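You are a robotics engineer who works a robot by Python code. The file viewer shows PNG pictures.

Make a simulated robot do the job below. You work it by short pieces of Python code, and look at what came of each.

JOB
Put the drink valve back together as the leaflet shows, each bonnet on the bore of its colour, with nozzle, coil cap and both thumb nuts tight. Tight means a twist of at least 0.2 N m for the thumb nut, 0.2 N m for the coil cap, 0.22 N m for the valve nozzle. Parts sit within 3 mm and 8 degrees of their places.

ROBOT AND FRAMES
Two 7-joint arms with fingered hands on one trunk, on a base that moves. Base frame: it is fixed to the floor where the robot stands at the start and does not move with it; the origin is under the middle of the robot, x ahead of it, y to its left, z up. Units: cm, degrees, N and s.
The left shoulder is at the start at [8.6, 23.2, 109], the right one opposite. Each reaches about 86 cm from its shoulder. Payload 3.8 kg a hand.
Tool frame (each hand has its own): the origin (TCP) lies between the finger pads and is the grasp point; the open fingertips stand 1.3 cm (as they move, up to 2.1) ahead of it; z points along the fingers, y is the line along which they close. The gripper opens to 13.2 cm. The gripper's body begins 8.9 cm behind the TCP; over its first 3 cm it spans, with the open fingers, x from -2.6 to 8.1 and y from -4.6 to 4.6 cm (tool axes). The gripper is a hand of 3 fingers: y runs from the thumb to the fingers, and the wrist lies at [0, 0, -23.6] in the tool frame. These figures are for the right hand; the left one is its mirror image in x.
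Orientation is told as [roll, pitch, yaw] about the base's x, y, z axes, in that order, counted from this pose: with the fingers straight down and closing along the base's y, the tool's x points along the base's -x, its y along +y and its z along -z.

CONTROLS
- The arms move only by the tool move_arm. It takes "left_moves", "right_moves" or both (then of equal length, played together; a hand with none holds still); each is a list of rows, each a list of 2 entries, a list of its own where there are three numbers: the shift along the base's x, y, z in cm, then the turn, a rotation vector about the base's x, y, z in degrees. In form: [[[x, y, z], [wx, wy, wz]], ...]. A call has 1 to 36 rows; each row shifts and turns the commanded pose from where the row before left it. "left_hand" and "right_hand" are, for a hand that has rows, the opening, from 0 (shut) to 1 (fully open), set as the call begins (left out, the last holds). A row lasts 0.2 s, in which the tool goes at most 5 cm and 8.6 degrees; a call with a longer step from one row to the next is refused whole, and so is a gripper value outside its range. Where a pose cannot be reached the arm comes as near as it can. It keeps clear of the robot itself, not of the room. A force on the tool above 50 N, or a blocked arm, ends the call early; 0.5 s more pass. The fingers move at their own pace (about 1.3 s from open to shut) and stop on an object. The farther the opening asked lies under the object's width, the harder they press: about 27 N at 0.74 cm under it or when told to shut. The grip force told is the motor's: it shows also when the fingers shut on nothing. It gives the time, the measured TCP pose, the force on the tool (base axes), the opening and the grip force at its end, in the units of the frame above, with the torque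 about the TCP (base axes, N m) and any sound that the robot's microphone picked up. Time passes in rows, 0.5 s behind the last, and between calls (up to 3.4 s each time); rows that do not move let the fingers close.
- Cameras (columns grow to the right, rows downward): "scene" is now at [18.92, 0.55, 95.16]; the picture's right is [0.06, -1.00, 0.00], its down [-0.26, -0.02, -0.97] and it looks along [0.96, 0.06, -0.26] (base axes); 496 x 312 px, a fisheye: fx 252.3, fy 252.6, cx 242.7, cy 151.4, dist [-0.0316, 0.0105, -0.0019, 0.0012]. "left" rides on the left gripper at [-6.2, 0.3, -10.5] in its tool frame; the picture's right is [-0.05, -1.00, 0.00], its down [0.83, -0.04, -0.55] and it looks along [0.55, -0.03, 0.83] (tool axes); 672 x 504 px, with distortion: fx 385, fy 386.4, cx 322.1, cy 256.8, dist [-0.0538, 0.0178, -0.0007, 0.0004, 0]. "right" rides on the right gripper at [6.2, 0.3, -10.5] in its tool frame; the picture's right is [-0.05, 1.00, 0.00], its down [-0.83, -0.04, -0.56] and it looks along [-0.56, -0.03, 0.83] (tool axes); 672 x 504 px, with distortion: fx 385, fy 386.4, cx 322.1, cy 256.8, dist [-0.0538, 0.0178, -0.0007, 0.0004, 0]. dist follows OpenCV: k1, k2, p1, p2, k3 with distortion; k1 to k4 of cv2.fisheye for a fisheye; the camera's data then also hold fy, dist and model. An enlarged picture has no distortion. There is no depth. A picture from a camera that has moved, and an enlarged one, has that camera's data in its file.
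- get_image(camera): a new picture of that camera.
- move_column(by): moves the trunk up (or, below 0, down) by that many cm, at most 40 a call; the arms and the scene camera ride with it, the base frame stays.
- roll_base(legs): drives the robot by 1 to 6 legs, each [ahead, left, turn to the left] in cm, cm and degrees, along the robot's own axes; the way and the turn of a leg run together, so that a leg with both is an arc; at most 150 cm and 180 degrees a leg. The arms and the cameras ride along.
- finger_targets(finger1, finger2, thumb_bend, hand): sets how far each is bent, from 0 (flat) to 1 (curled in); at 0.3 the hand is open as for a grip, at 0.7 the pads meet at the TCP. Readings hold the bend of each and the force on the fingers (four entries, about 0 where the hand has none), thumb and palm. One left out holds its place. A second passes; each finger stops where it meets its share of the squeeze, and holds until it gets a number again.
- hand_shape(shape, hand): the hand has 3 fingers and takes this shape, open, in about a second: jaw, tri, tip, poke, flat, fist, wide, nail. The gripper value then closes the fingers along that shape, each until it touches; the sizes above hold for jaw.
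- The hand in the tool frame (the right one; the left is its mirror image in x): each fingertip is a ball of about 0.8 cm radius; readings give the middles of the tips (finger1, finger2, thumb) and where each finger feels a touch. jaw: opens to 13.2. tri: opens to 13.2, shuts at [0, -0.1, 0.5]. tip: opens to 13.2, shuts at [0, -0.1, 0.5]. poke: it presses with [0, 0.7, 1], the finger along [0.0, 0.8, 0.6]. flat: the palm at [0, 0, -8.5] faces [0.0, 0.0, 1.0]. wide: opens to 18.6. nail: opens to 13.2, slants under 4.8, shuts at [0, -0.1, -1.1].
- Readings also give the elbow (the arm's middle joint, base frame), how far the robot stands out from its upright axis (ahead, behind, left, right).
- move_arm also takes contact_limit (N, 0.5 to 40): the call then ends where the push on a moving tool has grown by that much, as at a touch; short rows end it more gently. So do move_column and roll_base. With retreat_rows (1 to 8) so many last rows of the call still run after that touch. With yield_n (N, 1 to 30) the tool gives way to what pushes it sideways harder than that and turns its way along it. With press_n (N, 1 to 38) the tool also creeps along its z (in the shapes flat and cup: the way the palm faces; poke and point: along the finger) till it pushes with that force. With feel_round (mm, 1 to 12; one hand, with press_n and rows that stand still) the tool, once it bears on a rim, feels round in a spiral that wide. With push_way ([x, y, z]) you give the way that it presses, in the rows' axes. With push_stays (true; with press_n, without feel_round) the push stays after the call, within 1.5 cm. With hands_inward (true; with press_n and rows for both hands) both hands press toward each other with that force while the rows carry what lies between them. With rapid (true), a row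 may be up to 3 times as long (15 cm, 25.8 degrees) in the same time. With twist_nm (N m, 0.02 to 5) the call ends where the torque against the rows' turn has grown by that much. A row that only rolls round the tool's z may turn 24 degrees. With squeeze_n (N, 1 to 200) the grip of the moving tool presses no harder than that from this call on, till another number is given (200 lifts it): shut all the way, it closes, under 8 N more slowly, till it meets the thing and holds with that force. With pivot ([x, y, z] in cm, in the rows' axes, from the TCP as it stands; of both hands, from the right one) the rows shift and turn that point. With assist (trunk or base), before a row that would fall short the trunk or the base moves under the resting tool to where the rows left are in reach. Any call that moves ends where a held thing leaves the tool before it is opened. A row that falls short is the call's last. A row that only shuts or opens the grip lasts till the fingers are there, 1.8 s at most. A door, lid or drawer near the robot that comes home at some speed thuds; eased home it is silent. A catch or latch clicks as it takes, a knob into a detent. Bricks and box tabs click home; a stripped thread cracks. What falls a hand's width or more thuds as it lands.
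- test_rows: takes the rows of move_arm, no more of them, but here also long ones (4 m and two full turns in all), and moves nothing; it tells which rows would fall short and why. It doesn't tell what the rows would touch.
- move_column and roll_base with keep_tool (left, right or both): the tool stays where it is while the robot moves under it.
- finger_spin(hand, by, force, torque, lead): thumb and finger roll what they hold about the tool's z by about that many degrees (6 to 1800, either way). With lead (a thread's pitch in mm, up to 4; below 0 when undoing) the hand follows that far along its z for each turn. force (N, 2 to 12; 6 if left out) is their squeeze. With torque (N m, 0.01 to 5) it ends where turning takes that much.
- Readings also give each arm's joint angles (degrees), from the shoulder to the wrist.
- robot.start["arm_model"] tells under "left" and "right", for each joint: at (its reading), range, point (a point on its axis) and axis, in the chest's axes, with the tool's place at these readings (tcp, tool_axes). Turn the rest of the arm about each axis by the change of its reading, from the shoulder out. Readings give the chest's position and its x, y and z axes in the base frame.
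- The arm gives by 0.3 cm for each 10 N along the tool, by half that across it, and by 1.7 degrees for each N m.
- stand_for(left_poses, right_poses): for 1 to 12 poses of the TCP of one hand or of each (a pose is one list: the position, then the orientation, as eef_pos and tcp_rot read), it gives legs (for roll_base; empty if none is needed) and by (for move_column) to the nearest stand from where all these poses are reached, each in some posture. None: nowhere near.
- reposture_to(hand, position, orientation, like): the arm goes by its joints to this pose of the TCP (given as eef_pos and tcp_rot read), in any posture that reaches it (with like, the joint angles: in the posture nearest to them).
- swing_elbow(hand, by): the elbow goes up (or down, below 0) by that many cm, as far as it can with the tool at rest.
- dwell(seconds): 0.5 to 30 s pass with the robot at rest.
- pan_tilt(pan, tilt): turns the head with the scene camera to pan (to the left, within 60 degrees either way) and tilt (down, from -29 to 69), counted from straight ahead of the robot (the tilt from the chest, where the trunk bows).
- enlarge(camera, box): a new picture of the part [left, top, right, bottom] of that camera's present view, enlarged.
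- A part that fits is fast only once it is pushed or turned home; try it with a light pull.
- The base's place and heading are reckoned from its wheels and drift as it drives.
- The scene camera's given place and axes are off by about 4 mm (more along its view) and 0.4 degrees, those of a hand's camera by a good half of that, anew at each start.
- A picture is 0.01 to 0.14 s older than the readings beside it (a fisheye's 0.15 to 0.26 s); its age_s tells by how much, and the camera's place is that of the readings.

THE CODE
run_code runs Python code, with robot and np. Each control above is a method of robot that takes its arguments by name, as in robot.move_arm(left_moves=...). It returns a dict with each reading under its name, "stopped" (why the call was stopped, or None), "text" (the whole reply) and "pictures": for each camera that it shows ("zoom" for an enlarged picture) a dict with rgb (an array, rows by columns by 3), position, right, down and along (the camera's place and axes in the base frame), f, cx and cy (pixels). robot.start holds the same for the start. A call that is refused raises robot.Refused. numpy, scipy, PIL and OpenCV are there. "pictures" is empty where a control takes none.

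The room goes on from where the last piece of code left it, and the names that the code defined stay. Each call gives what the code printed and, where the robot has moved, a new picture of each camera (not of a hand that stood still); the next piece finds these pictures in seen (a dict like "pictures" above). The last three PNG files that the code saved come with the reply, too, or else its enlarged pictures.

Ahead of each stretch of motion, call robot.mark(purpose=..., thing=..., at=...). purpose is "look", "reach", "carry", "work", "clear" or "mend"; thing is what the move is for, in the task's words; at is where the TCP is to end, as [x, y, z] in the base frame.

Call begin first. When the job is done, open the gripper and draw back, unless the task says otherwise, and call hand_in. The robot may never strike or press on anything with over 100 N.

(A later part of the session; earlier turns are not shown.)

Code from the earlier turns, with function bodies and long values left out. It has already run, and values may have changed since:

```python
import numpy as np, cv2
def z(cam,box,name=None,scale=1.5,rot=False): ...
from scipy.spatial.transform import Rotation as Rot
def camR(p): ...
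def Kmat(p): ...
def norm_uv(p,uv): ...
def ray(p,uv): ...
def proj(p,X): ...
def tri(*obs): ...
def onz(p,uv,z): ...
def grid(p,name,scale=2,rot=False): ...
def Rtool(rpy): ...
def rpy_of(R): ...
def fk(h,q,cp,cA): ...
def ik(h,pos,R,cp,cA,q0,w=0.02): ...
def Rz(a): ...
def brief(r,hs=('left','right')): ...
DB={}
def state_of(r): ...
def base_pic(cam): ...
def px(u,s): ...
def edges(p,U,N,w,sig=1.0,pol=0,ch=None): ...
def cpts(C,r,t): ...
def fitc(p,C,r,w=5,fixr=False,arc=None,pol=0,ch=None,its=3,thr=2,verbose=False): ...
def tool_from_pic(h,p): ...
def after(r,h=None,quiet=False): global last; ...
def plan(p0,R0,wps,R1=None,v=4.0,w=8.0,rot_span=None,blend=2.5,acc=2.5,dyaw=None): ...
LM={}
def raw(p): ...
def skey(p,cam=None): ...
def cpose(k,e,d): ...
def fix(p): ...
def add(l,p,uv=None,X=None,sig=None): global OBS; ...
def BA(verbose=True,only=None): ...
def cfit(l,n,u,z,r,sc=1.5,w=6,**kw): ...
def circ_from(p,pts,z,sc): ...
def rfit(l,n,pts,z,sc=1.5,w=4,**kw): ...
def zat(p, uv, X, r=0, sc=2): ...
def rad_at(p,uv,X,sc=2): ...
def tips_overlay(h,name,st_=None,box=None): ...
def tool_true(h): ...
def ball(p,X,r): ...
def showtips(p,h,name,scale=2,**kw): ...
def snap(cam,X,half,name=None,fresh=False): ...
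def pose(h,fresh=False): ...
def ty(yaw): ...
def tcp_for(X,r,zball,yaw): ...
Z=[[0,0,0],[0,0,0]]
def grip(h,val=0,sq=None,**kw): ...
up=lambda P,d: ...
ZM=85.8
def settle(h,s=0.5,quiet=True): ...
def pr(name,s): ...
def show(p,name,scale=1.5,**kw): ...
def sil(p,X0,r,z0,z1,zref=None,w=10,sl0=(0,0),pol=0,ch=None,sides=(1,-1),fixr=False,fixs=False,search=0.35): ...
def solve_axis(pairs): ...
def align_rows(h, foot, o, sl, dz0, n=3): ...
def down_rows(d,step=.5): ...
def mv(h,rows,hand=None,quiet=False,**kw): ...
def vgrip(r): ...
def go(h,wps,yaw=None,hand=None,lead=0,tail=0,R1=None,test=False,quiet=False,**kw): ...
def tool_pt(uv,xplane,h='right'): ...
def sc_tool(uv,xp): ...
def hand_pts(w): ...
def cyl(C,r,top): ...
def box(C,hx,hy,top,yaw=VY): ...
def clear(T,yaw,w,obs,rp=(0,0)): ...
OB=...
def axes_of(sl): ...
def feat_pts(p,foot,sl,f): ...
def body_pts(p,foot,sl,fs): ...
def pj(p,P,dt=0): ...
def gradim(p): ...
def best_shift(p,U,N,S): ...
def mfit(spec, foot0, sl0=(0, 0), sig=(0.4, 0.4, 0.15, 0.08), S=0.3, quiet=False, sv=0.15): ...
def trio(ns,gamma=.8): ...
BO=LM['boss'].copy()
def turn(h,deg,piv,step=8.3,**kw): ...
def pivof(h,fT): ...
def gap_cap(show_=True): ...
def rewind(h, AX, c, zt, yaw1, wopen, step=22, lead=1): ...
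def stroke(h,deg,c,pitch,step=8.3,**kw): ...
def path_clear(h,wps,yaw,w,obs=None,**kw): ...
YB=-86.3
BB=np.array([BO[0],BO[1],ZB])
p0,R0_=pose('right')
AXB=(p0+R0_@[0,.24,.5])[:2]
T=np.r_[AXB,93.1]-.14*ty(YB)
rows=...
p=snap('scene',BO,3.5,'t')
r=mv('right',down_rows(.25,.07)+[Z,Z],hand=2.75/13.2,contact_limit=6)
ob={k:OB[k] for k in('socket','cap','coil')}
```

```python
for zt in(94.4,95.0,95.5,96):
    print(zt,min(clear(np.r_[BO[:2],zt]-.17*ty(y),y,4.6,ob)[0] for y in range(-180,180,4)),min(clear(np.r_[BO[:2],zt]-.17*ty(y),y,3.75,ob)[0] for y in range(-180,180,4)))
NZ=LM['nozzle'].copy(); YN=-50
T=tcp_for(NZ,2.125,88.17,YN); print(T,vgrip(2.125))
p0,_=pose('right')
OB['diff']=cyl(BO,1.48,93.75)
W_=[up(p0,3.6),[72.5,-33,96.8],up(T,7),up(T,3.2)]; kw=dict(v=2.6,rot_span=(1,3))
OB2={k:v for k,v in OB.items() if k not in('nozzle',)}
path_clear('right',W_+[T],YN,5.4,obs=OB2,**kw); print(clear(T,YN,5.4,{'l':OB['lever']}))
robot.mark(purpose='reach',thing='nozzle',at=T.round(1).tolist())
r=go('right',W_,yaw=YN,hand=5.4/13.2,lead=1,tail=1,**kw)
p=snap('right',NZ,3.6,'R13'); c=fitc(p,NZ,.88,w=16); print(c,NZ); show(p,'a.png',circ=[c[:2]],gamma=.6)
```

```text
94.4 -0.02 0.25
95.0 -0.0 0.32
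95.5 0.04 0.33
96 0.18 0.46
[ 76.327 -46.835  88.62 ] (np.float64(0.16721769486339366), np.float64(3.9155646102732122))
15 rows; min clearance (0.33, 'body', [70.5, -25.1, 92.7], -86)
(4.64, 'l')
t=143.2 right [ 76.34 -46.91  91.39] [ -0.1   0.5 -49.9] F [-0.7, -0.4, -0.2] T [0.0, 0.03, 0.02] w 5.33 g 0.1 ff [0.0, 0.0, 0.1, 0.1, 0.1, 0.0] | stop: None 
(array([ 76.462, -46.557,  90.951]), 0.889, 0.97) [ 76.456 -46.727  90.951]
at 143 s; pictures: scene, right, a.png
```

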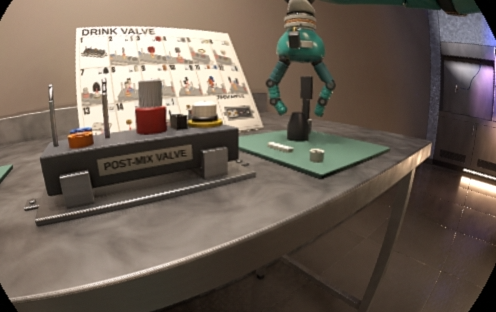

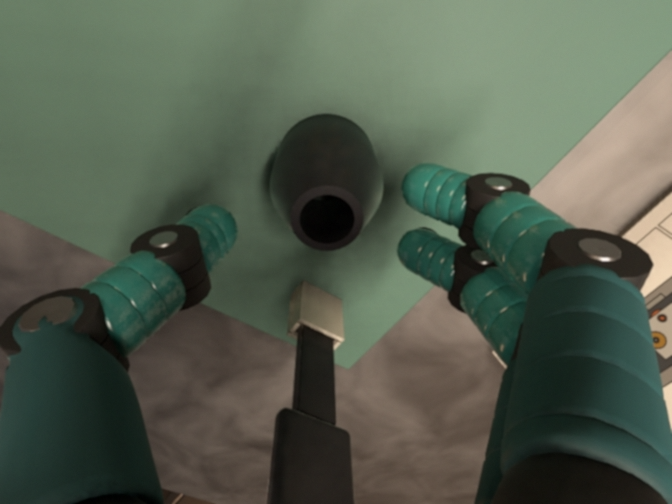

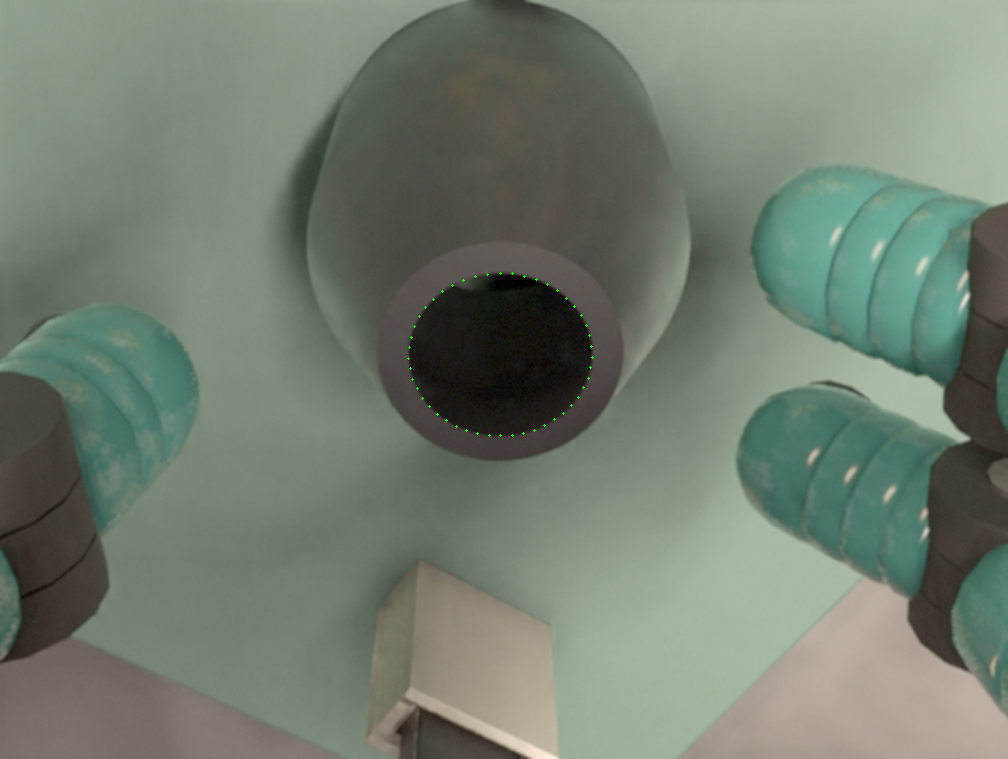

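```python
snap('right',[79.5,-53.5,90],4,'R13l'); snap('right',[79.5,-53.5,95],3,'R13m')
T=tcp_for(c[0],2.125,88.12,YN)
r=go('right',[T],yaw=YN,v=.5,acc=1,contact_limit=2.5); assert not r['stopped']
r=grip('right',0,7.5); assert 3.2<r['right_width']<4.2
p0,_=pose('right'); dz=p0[2]-ZM; print(dz)
H=np.array([BO[0],BO[1],94.15+dz])-.17*ty(143)
W_=[up(p0,4),[74,-38,96],[71.3,-29.5,98.3],up(H,.8),H]; kw=dict(v=2.6,rot_span=(1,4),dyaw=193,blend=2.5,w=8.3)
path_clear('right',W_,143,3.8,obs=OB2,**kw); go('right',W_,yaw=143,test=True,**kw)
```

```text
t=145.1 right [ 76.25 -46.61  88.61] [ -0.   -0.2 -49.9] F [-0.6, 0.0, 0.2] T [0.01, -0.04, -0.02] w 5.33 g 0.2 ff [0.0, 0.0, 0.0, 0.0, 0.0, 0.0] | stop: None 
t=146.5 right [ 76.26 -46.59  88.7 ] [ -0.   -0.1 -49.8] F [0.5, 0.6, -0.9] T [0.05, -0.02, 0.01] w 3.56 g 7.8 ff [3.6, 3.4, 0.0, 0.0, 7.1, 0.0] | stop: None 
  tips [[1.2, 2.44, 0.51], [-1.18, 2.62, 0.48], [0.02, -2.67, 0.42]] [('right_touch', [[0.96, 2.03, 0.4], [-0.85, 2.23, 0.51], [-0.12, -2.03, 0.33]])]
2.901274303857548
Traceback (most recent call last):
  File "code69", line 9, in <module>
    path_clear('right',W_,143,3.8,obs=OB2,**kw); go('right',W_,yaw=143,test=True,**kw)
    ~~~~~~~~~~^^^^^^^^^^^^^^^^^^^^^^^^^^^^^^^^^
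TypeError: path_clear() got multiple values for argument 'w'
at 147 s; pictures: scene, right, 348_zoom.png, 349_zoom.png
```

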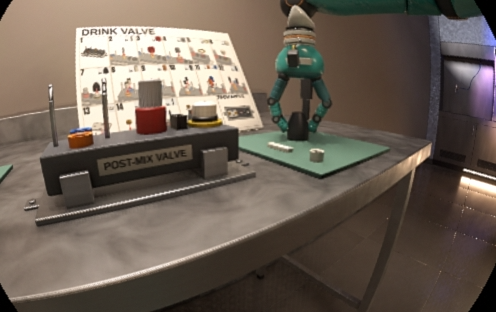

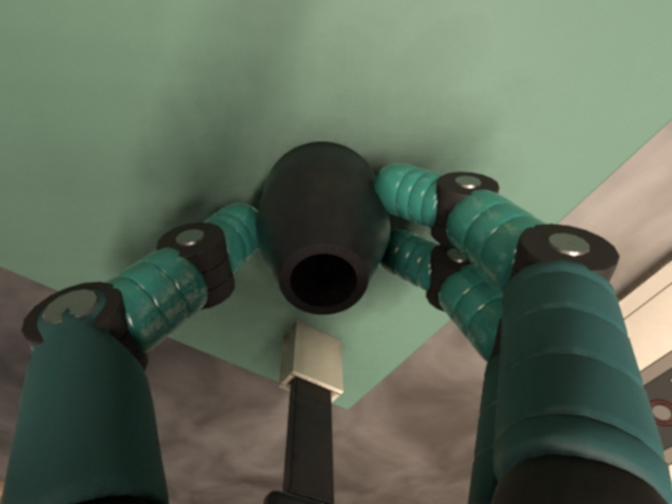

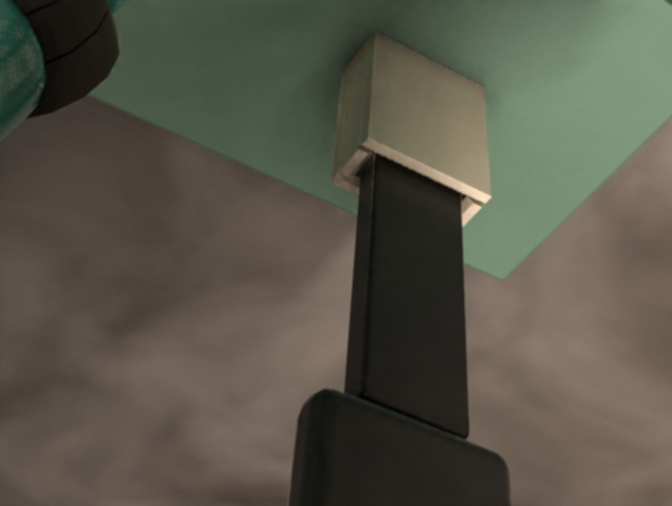

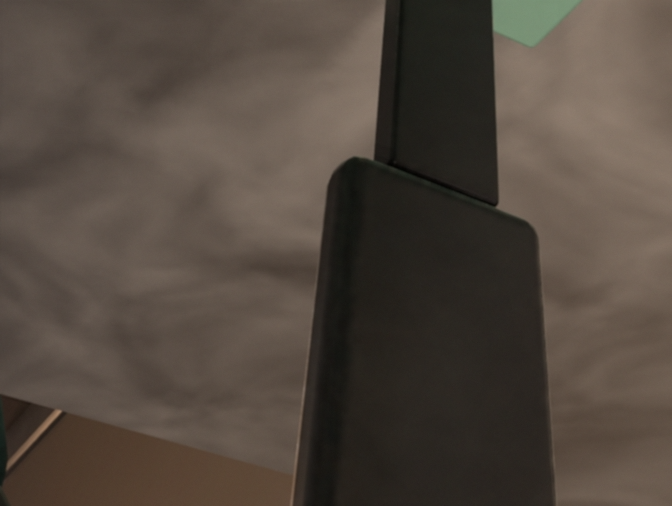

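```python
kw=dict(v=2.6,rot_span=(1,4),dyaw=193,blend=2.5)
path_clear('right',W_,143,3.8,obs=OB2,**kw); go('right',W_,yaw=143,test=True,**kw)
robot.mark(purpose='carry',thing='nozzle onto its boss',at=[round(H[0],1),round(H[1],1),94.7])
r=go('right',W_,yaw=143,tail=2,**kw); print(r['right_joint angles'])
base_pic('left')
for c_,n,hs in(('scene','S14',4.6),('left','L14',4.5),('right','R14',4.2)): snap(c_,up(BO,2.8),hs,n)
trio(['S14','L14','R14'],gamma=.6)
```

```text
29 rows; min clearance (2.3, 'diff', [70.8, -25.1, 97.1], 143)
29 every row is in reach
right fingertips at the last pose, as now bent (base frame): [[70.3, -27.8, 96.6], [68.3, -26.5, 96.6], [72.4, -23.0, 96.7]]
t=152.8 right [ 70.88 -25.07  97.02] [ -0.2  -0.1 143.1] F [-0.4, 1.1, -0.5] T [-0.01, -0.01, -0.01] w 3.56 g 7.9 ff [3.9, 3.6, 0.0, 0.0, 7.4, 0.0] | stop: None 
[118.0, 75.1, -68.3, 113.5, 107.6, -96.8, -162.5]
at 153 s; pictures: scene, right, a.png, b.png, c.png
```

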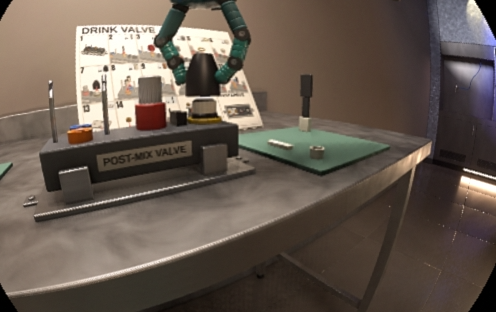

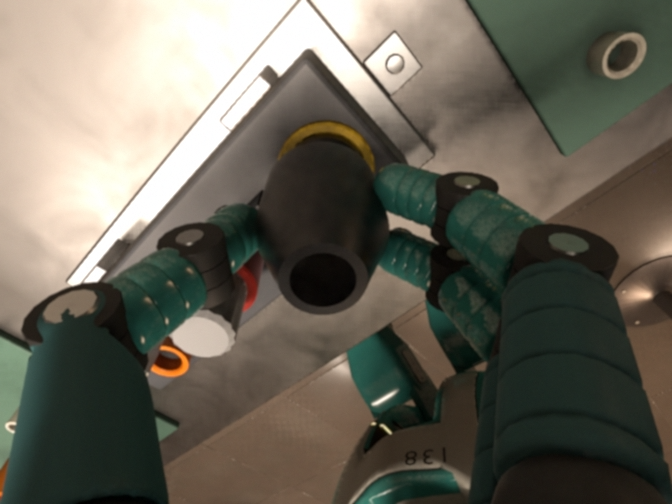

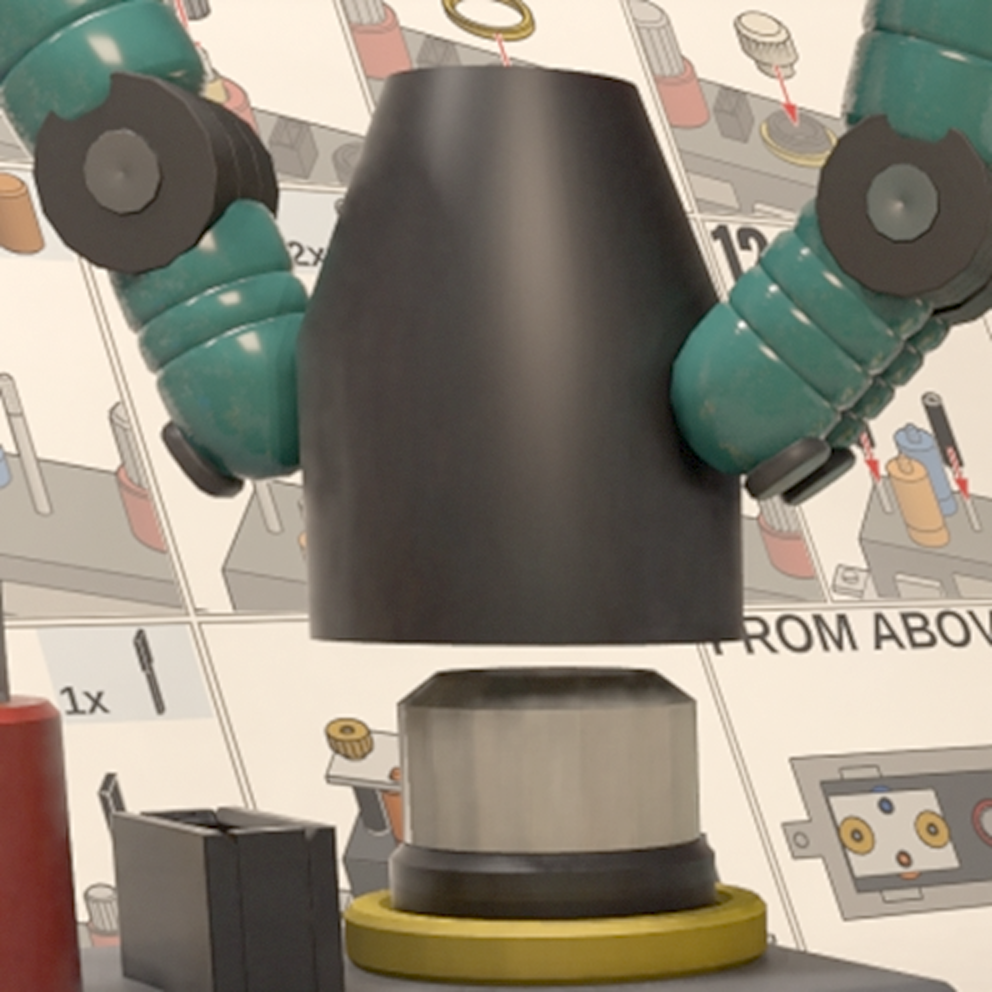

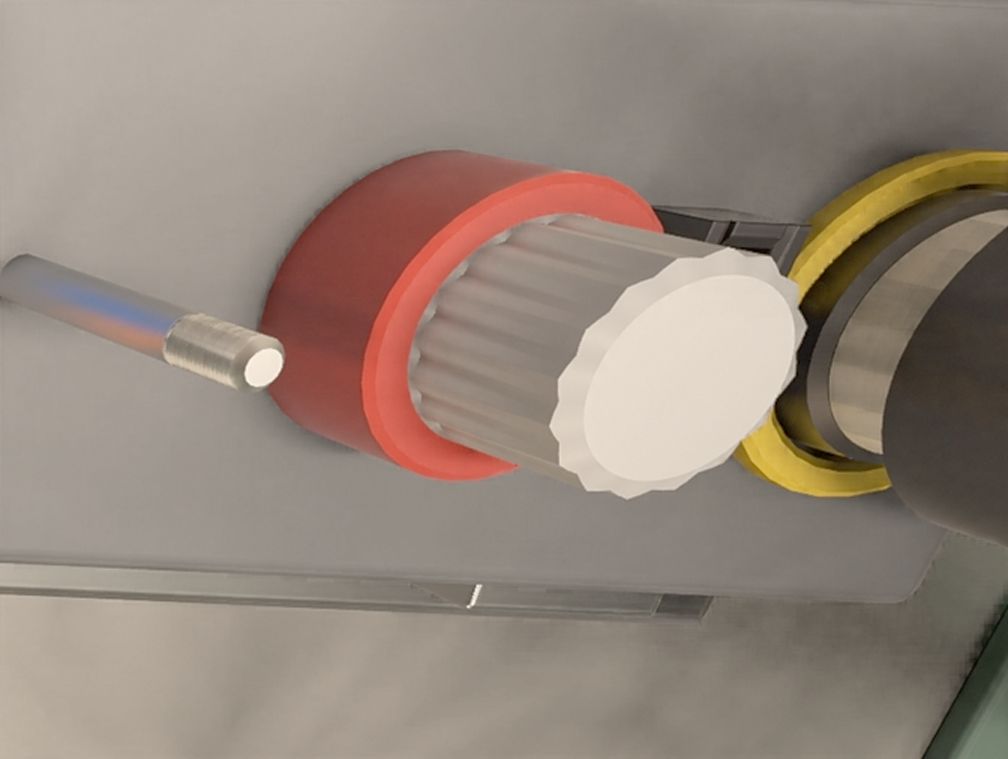

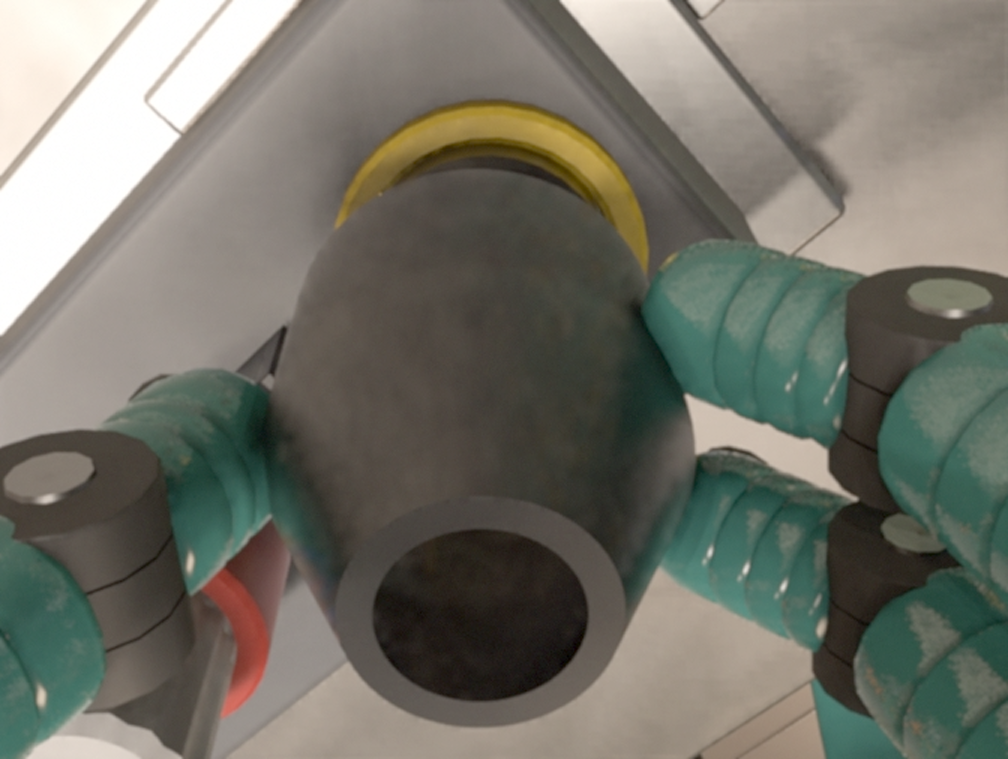

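```python
spec={'S14':{'part':[('s',2.125,.1,1.3),('c',0,2.125,[(-80,80)]),('c',5.15,1.19,[(-80,80)])],'ref':[(BB,[('s',1.635,.62,.9),('s',1.47,1.3,2.3),('c',1.17,1.47,[(-70,70)])])]},
'L14':{'part':[('c',0,2.125,[(-70,25)])],'ref':[(BB,[('c',1.17,1.475,[(-70,50)]),('c',.06,2.15,[(-85,-55),(25,70)])])]},
'R14':{'part':[('c',5.15,.888),('c',5.15,1.19,[(100,260)]),('c',0,2.125,[(-55,55)])],'ref':[(BB,[('c',.06,2.15,[(-65,75)]),('c',.46,1.69,[(-35,45)])])]}}
foot,sl=mfit(spec,[BO[0]+.15,BO[1]+.08,94.12],(0,-.01),S=.2,sig=(.3,.3,.1,.03)); print(foot-BO)
trio(['S14','L14','R14'],gamma=.6)
```

```text
foot [ 70.834 -25.145  94.113] +- [0.01 0.01 0.01] tilt [-0.32 -0.48] +- [0.1 0.1]
 q [('S14', 'part', 0.98), ('S14', 'ref', 0.92), ('L14', 'part', 0.44), ('L14', 'ref', 0.57), ('R14', 'part', 1.0), ('R14', 'ref', 0.65)] dcam [[0.28, -0.15, -0.09], [0.06, -0.04, 0.04], [0.04, 0.01, -0.29]]
[0.178 0.092 2.082]
at 153 s; pictures: a.png, b.png, c.png
```

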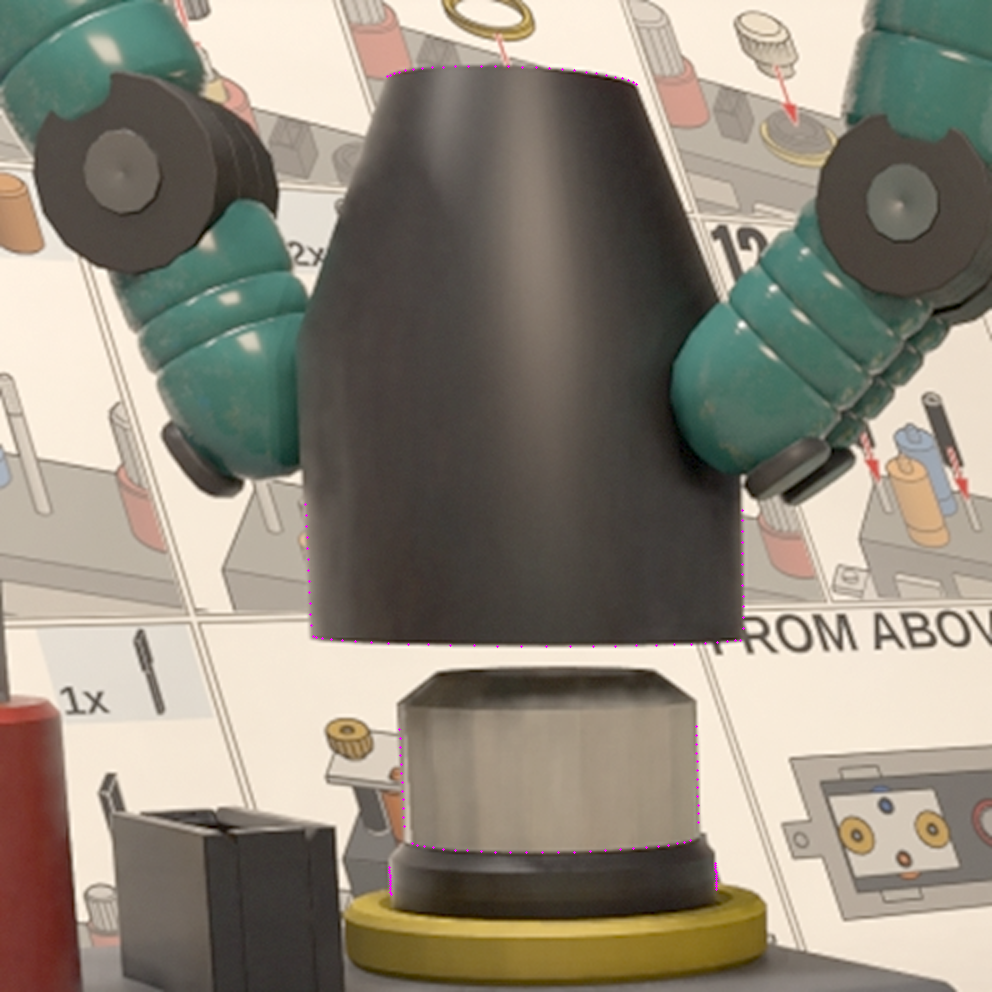

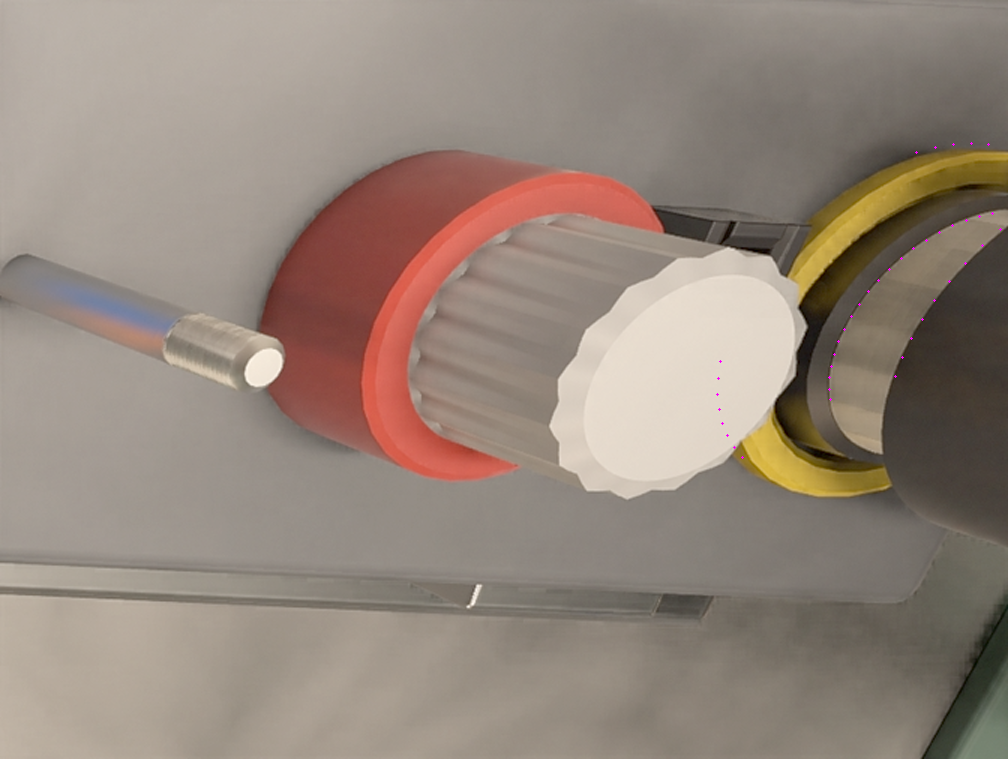

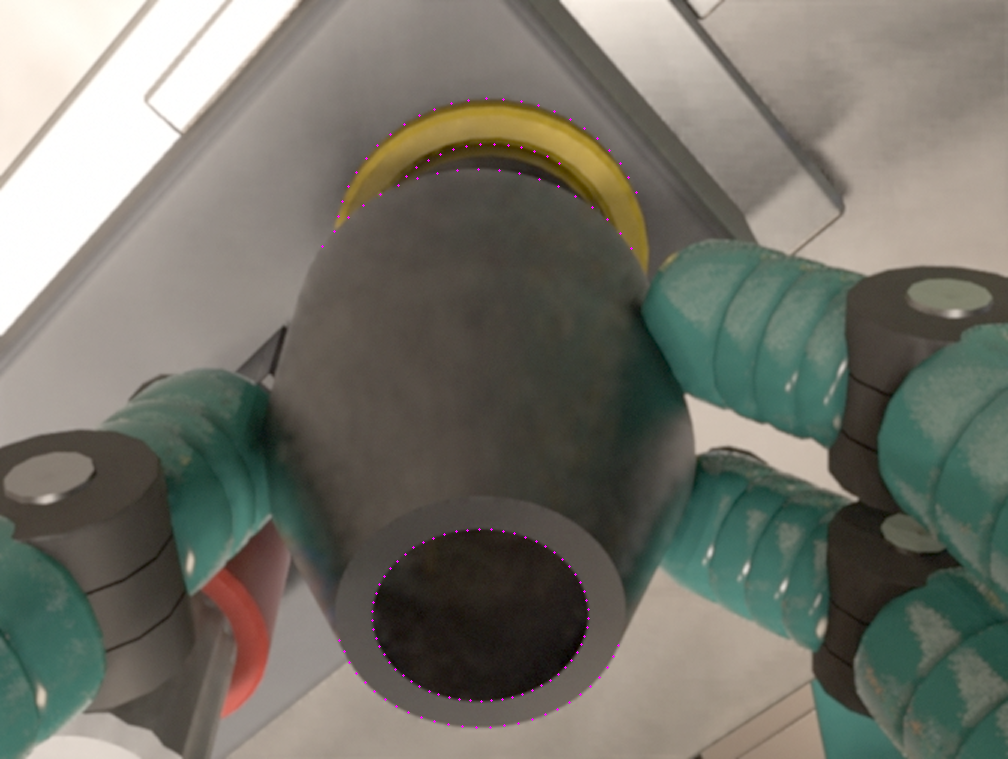

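```python
o=(foot-BO)[:2]; z0=pose('right')[0][2]
rows=align_rows('right',foot,o,sl,.4,2)+down_rows(2.3,.29)
r=mv('right',rows,contact_limit=3); print(z0-pose('right')[0][2])
r=after(robot.dwell(seconds=.5),'right')
p=snap('scene',up(BO,.5),3.0,'t'); show(p,'a.png',2,gamma=.6)
```

```text
t=155.5 right [ 70.74 -25.23  94.74] [  0.5  -0.  143.2] F [0.2, -0.6, -0.1] T [0.0, -0.02, 0.02] w 3.55 g 7.6 ff [4.4, 3.9, 0.1, 0.0, 7.9, 0.1] | stop: stopped in row 10 (right hand): the force on the tool changed by as much as was asked; the commanded pose now lies on the row's line, as far along as the tool got 
2.2757521818378166
t=156.1 right [ 70.73 -25.22  94.74] [  0.5  -0.  143.1] F [2.6, -1.1, 1.0] T [0.01, -0.02, 0.04] w 3.55 g 7.4 ff [4.6, 3.5, 0.0, 0.0, 8.3, 0.1] | stop: None
at 156 s; pictures: scene, right, a.png
```

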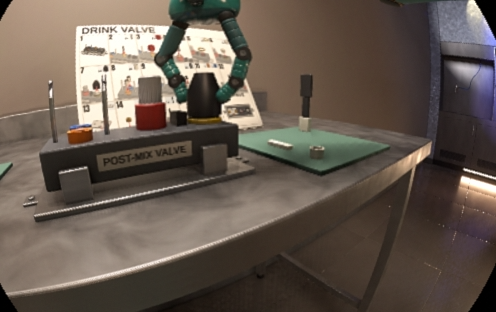

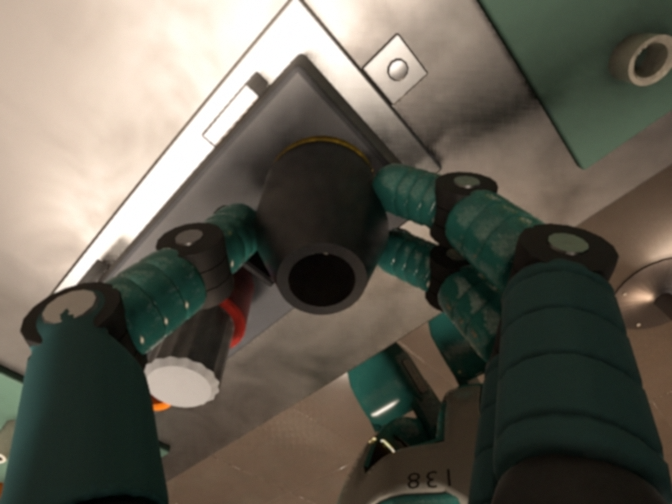

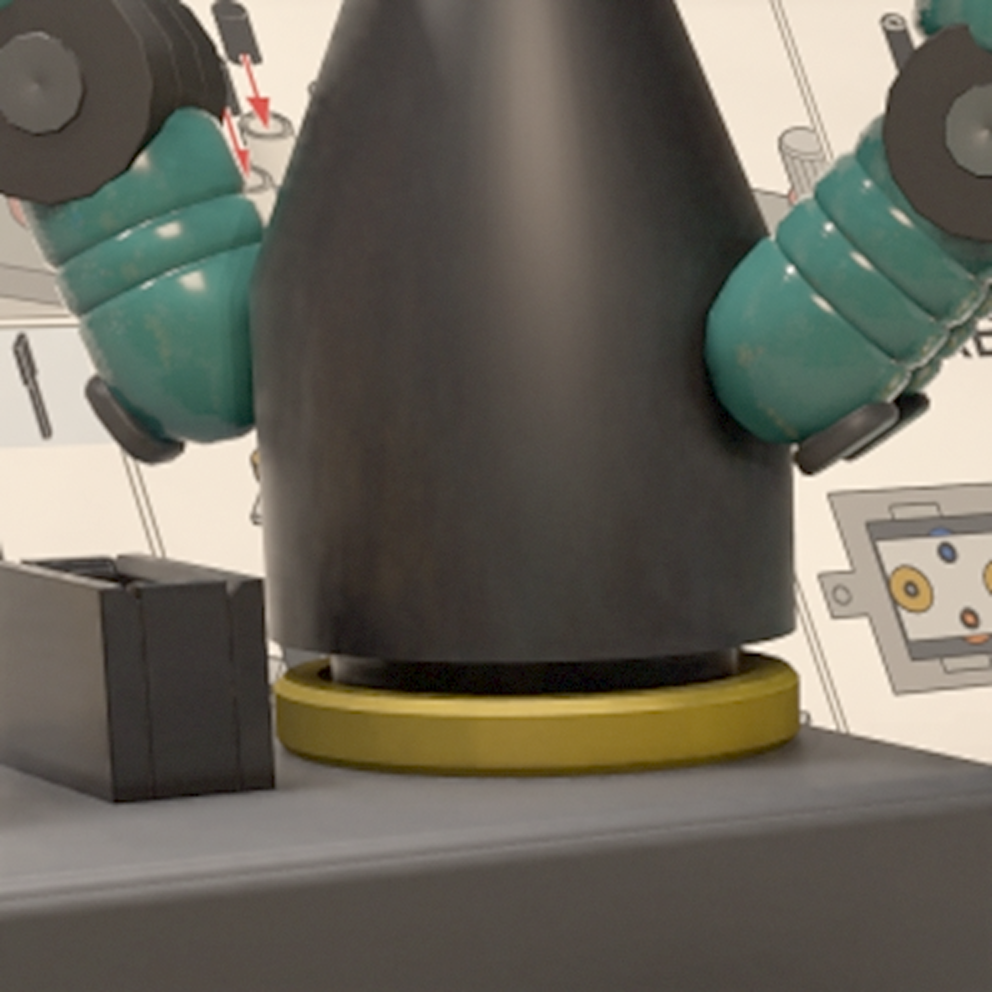

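```python
def gap_noz():
    p=snap('scene',up(BO,.5),3.0,'t'); show(p,'a.png',2,gamma=.6)
robot.mark(purpose='work',thing='nozzle: screw it on',at=[70.7,-25.2,94.4])
r=stroke('right',298,.17,0,step=10,press_n=3.5,push_way=[0,0,-1],twist_nm=.2,squeeze_n=12,hand=0)
print(r['right_joint angles'], pose('right')[0][:2]+.17*ty(rpy_of(pose('right')[1])[2])[:2]); gap_noz()
```

```text
t=160.8 right [ 70.42 -25.14  94.33] [  0.9   0.5 -55.1] F [-1.1, 6.0, 0.6] T [0.05, -0.03, -0.19] w 3.38 g 12.5 ff [6.6, 7.7, 0.0, 0.0, 10.2, 0.0] | stop: stopped in row 22 (right hand): the torque grew by the amount asked; the commanded pose is now the measured one 
[117.7, 76.6, -72.6, 117.0, 105.7, -91.4, 36.3] [ 70.557 -25.041]
at 161 s; pictures: scene, right, a.png
```

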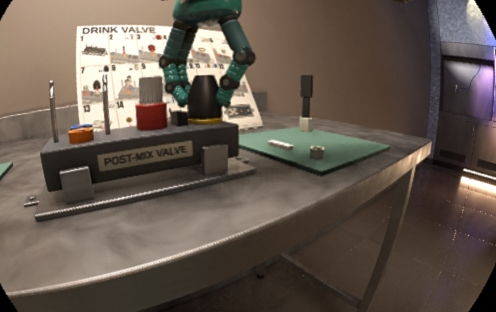

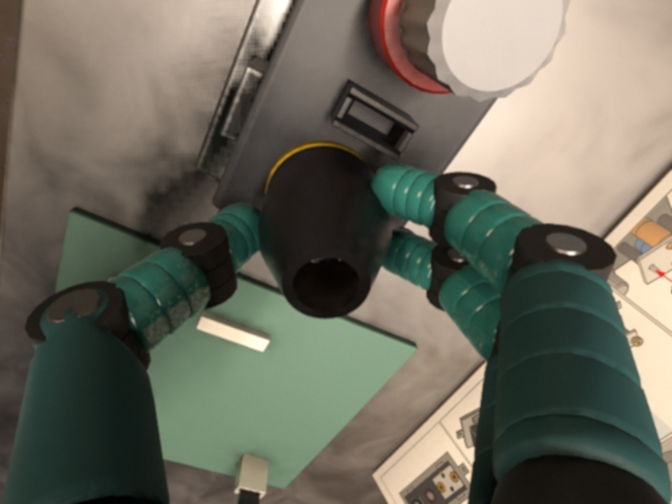

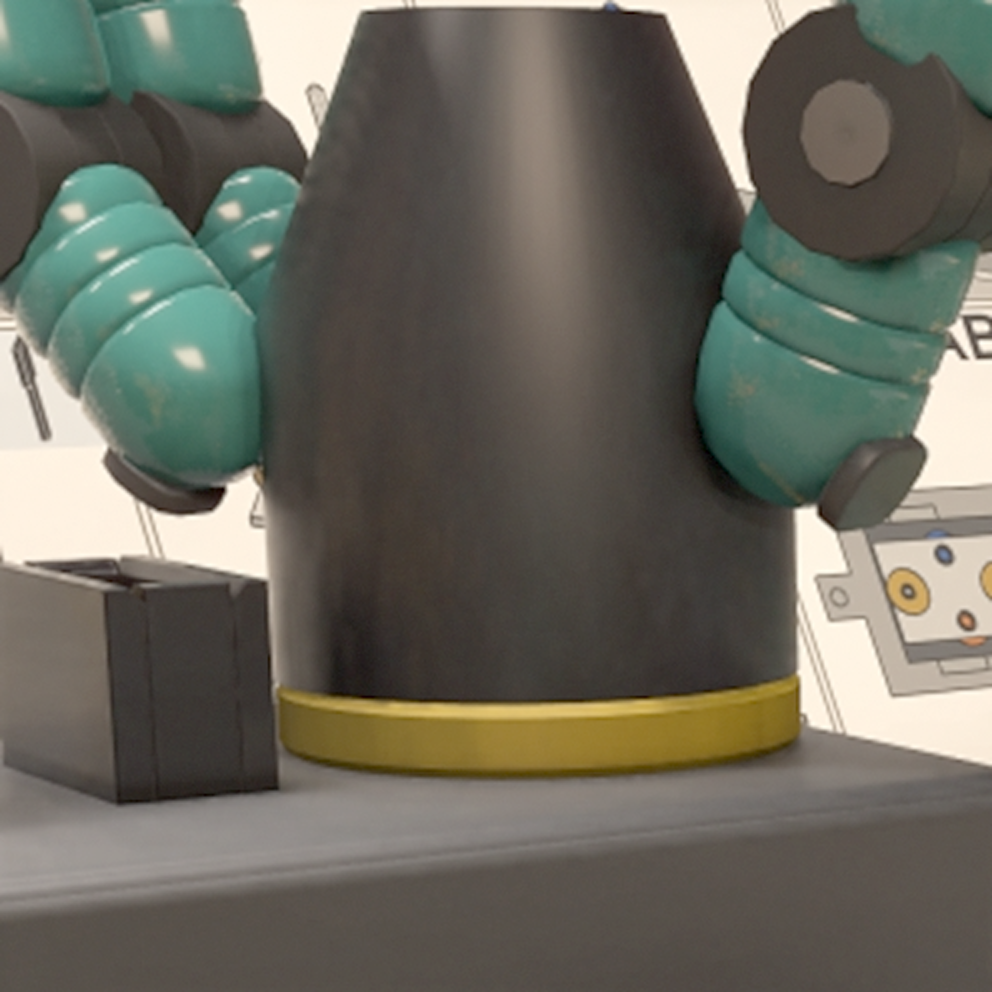

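```python
r=mv('right',[[[0,.06,0],[0,0,-1.5]],[[0,0,0],[0,0,-1.5]],Z,Z,Z],hand=0,squeeze_n=20)
```

```text
t=161.9 right [ 70.37 -25.06  94.38] [  0.4   0.3 -57.7] F [-1.4, 5.2, 0.3] T [0.05, -0.01, 0.06] w 3.42 g 20.0 ff [11.0, 10.8, 0.1, 0.1, 18.8, 0.1] | stop: None
at 162 s; pictures: scene
```

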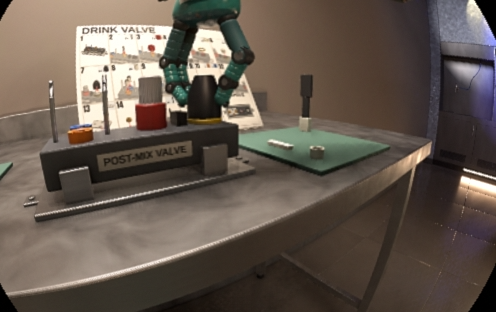

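```python
r=stroke('right',4,.17,0,step=1.4)
r=after(robot.dwell(seconds=.5),'right')
```

```text
t=162.8 right [ 70.27 -25.01  94.24] [  0.5   0.4 -61.5] F [-1.7, 4.9, 0.5] T [0.0, 0.01, 0.23] w 3.41 g 19.6 ff [10.8, 11.4, 0.0, 0.0, 17.4, 0.0] | stop: None 
t=163.3 right [ 70.28 -25.02  94.24] [  0.5   0.4 -61.6] F [-1.7, 3.6, 0.5] T [0.04, 0.01, 0.26] w 3.41 g 19.8 ff [10.9, 11.4, 0.0, 0.1, 17.3, 0.0] | stop: None
at 163 s; pictures: scene, right
```

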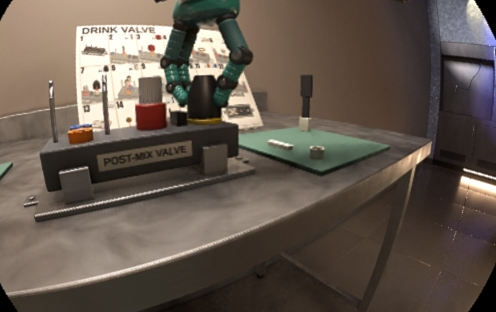

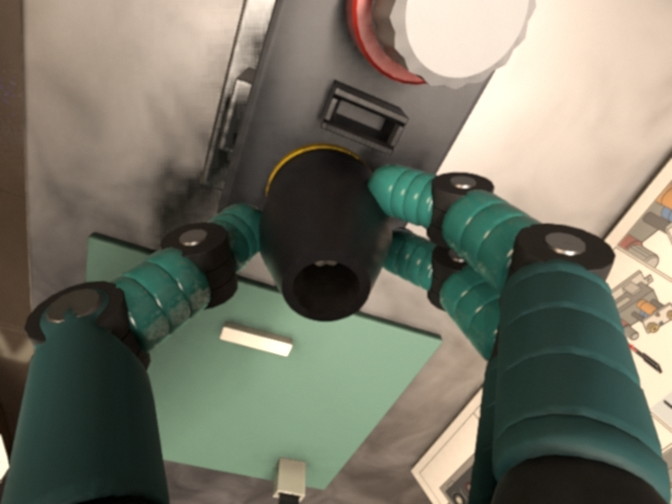

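```python
r=stroke('right',3.5,.17,0,step=1.2)
r=after(robot.dwell(seconds=.7),'right'); gap_noz()
```

```text
t=164.2 right [ 70.35 -24.92  94.28] [  0.3   0.3 -64.8] F [-0.7, 5.9, 0.8] T [0.02, -0.02, 0.41] w 3.42 g 20.3 ff [11.8, 11.1, 0.0, 0.0, 16.4, 0.1] | stop: None 
t=164.9 right [ 70.35 -24.91  94.28] [  0.4   0.4 -64.9] F [-2.3, 6.3, 0.2] T [0.02, -0.04, 0.39] w 3.41 g 20.2 ff [11.7, 11.2, 0.1, 0.1, 16.4, 0.0] | stop: None
at 165 s; pictures: scene, right, a.png
```

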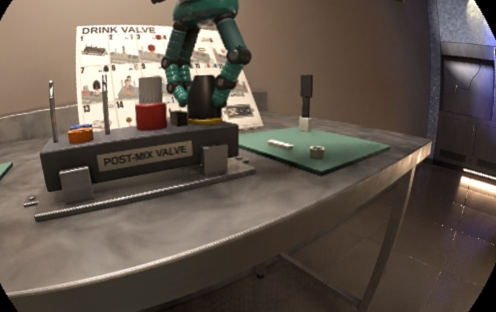

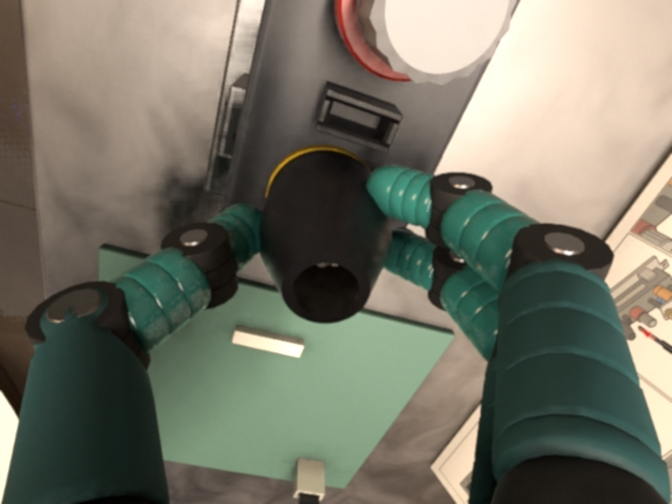

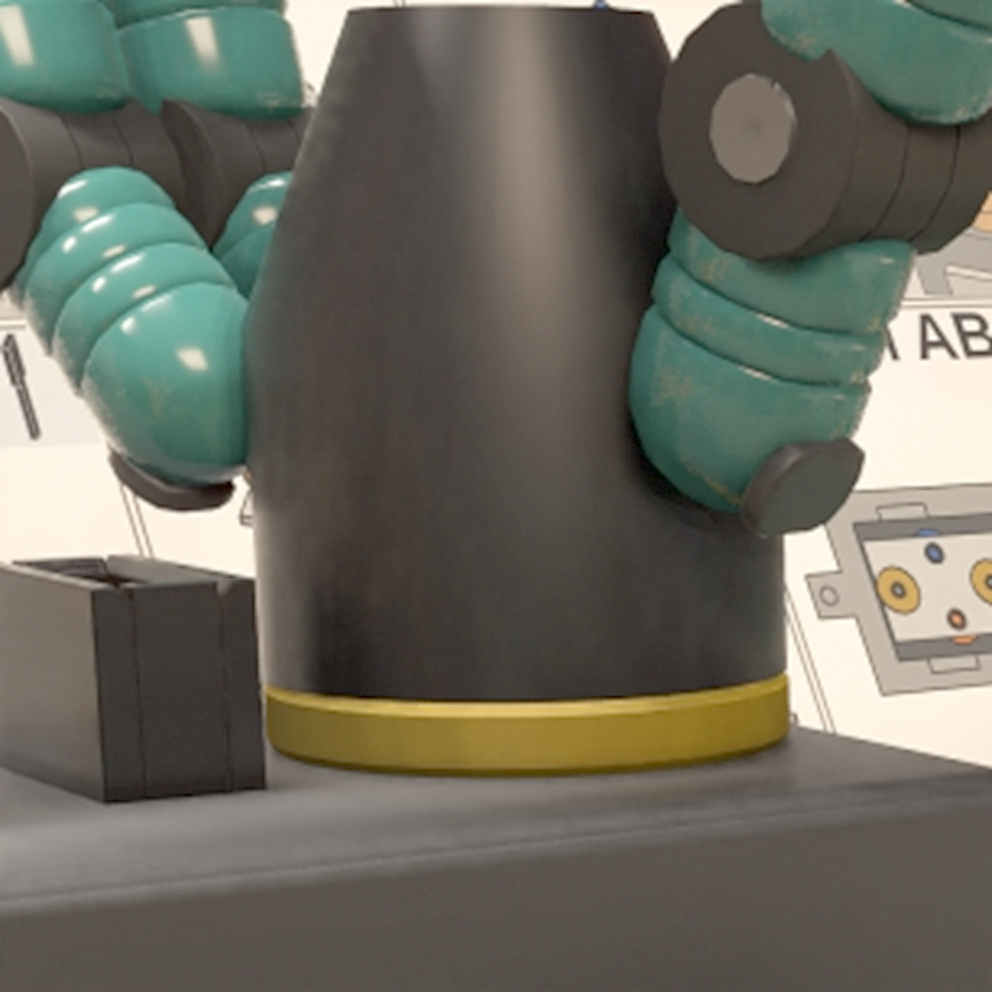

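```python
def upright(p,foot_near,top_c,wl,wr,sc=1.5):
    F_=onz(p,px(foot_near,sc),ZM); v=F_[:2]-p['position'][:2]; v/=np.linalg.norm(v)
    r=.6
    for i in range(3):
        C=F_[:2]+r*v; zt=zat(p,top_c,C,0,sc); r=np.linalg.norm(onz(p,px(wl,sc),zt)-onz(p,px(wr,sc),zt))/2
    return np.r_[C,zt].round(2),round(r,3)
b,c_,d=DB['R3b'],DB['R3c'],DB['R3d']
PL={'sleeveA':upright(c_,(405,175),(408,329),(363,329),(454,329)),'sleeveB':upright(b,(552,239),(529,385),(486,385),(573,385)),
'spacerA':upright(c_,(116,142),(93,374),(57,374),(129,374)),'spacerB':upright(c_,(152,316),(134,544),(101,544),(166,544)),
'pistonA':upright(c_,(406,520),(407,610),(384,607),(431,607)),'pistonB':upright(d,(411,536),(396,625),(374,623),(420,623)),
'springB':upright(d,(593,542),(584,639),(562,639),(607,639)),'springA':upright(b,(347,274),(325,374),(305,374),(345,374)),
'obon':upright(c_,(574,491),(588,674),(530,674),(646,674)),'bbon':upright(d,(787,489),(781,668),(726,668),(837,668))}
for k,v in PL.items(): print(k,v)
print('nutA',tri((c_,px((666,258),1.5)),(DB['L1c'],px((788,443),1.5))),'nutB',tri((c_,px((727,440),1.5)),(DB['L1c'],px((284,540),1.5))))
print('plate',[onz(d,px(u,1.5),87.2).round(2) for u in((218,308),(473,297),(534,494),(304,502),(352,333),(409,473),(301,408),(462,402))])
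```

```text
sleeveA (array([69.02, 11.57, 88.7 ]), np.float64(0.913))
sleeveB (array([79.53, 11.31, 88.72]), np.float64(0.927))
spacerA (array([75.15, 10.24, 90.44]), np.float64(0.68))
spacerB (array([74.71, 16.4 , 90.45]), np.float64(0.671))
pistonA (array([68.73, 25.04, 87.66]), np.float64(0.572))
pistonB (array([83.2 , 29.68, 87.66]), np.float64(0.582))
springB (array([78.44, 30.  , 87.86]), np.float64(0.571))
springA (array([84.27, 12.1 , 87.95]), np.float64(0.438))
obon (array([64.47, 24.47, 89.36]), np.float64(1.364))
bbon (array([73.28, 28.08, 89.32]), np.float64(1.346))
nutA (array([63.814, 11.145, 87.391]), [0.088, 0.088]) nutB (array([61.779, 18.009, 87.357]), [0.085, 0.085])
plate [array([85.19, 16.2 , 87.2 ]), array([79.6 , 15.78, 87.2 ]), array([79.13, 24.13, 87.2 ]), array([84.71, 24.5 , 87.2 ]), array([82.43, 17.17, 87.2 ]), array([82.  , 23.15, 87.2 ]), array([84.07, 20.26, 87.2 ]), array([80.36, 20.01, 87.2 ])]
at 165 s; pictures: none, as the robot has not moved
```

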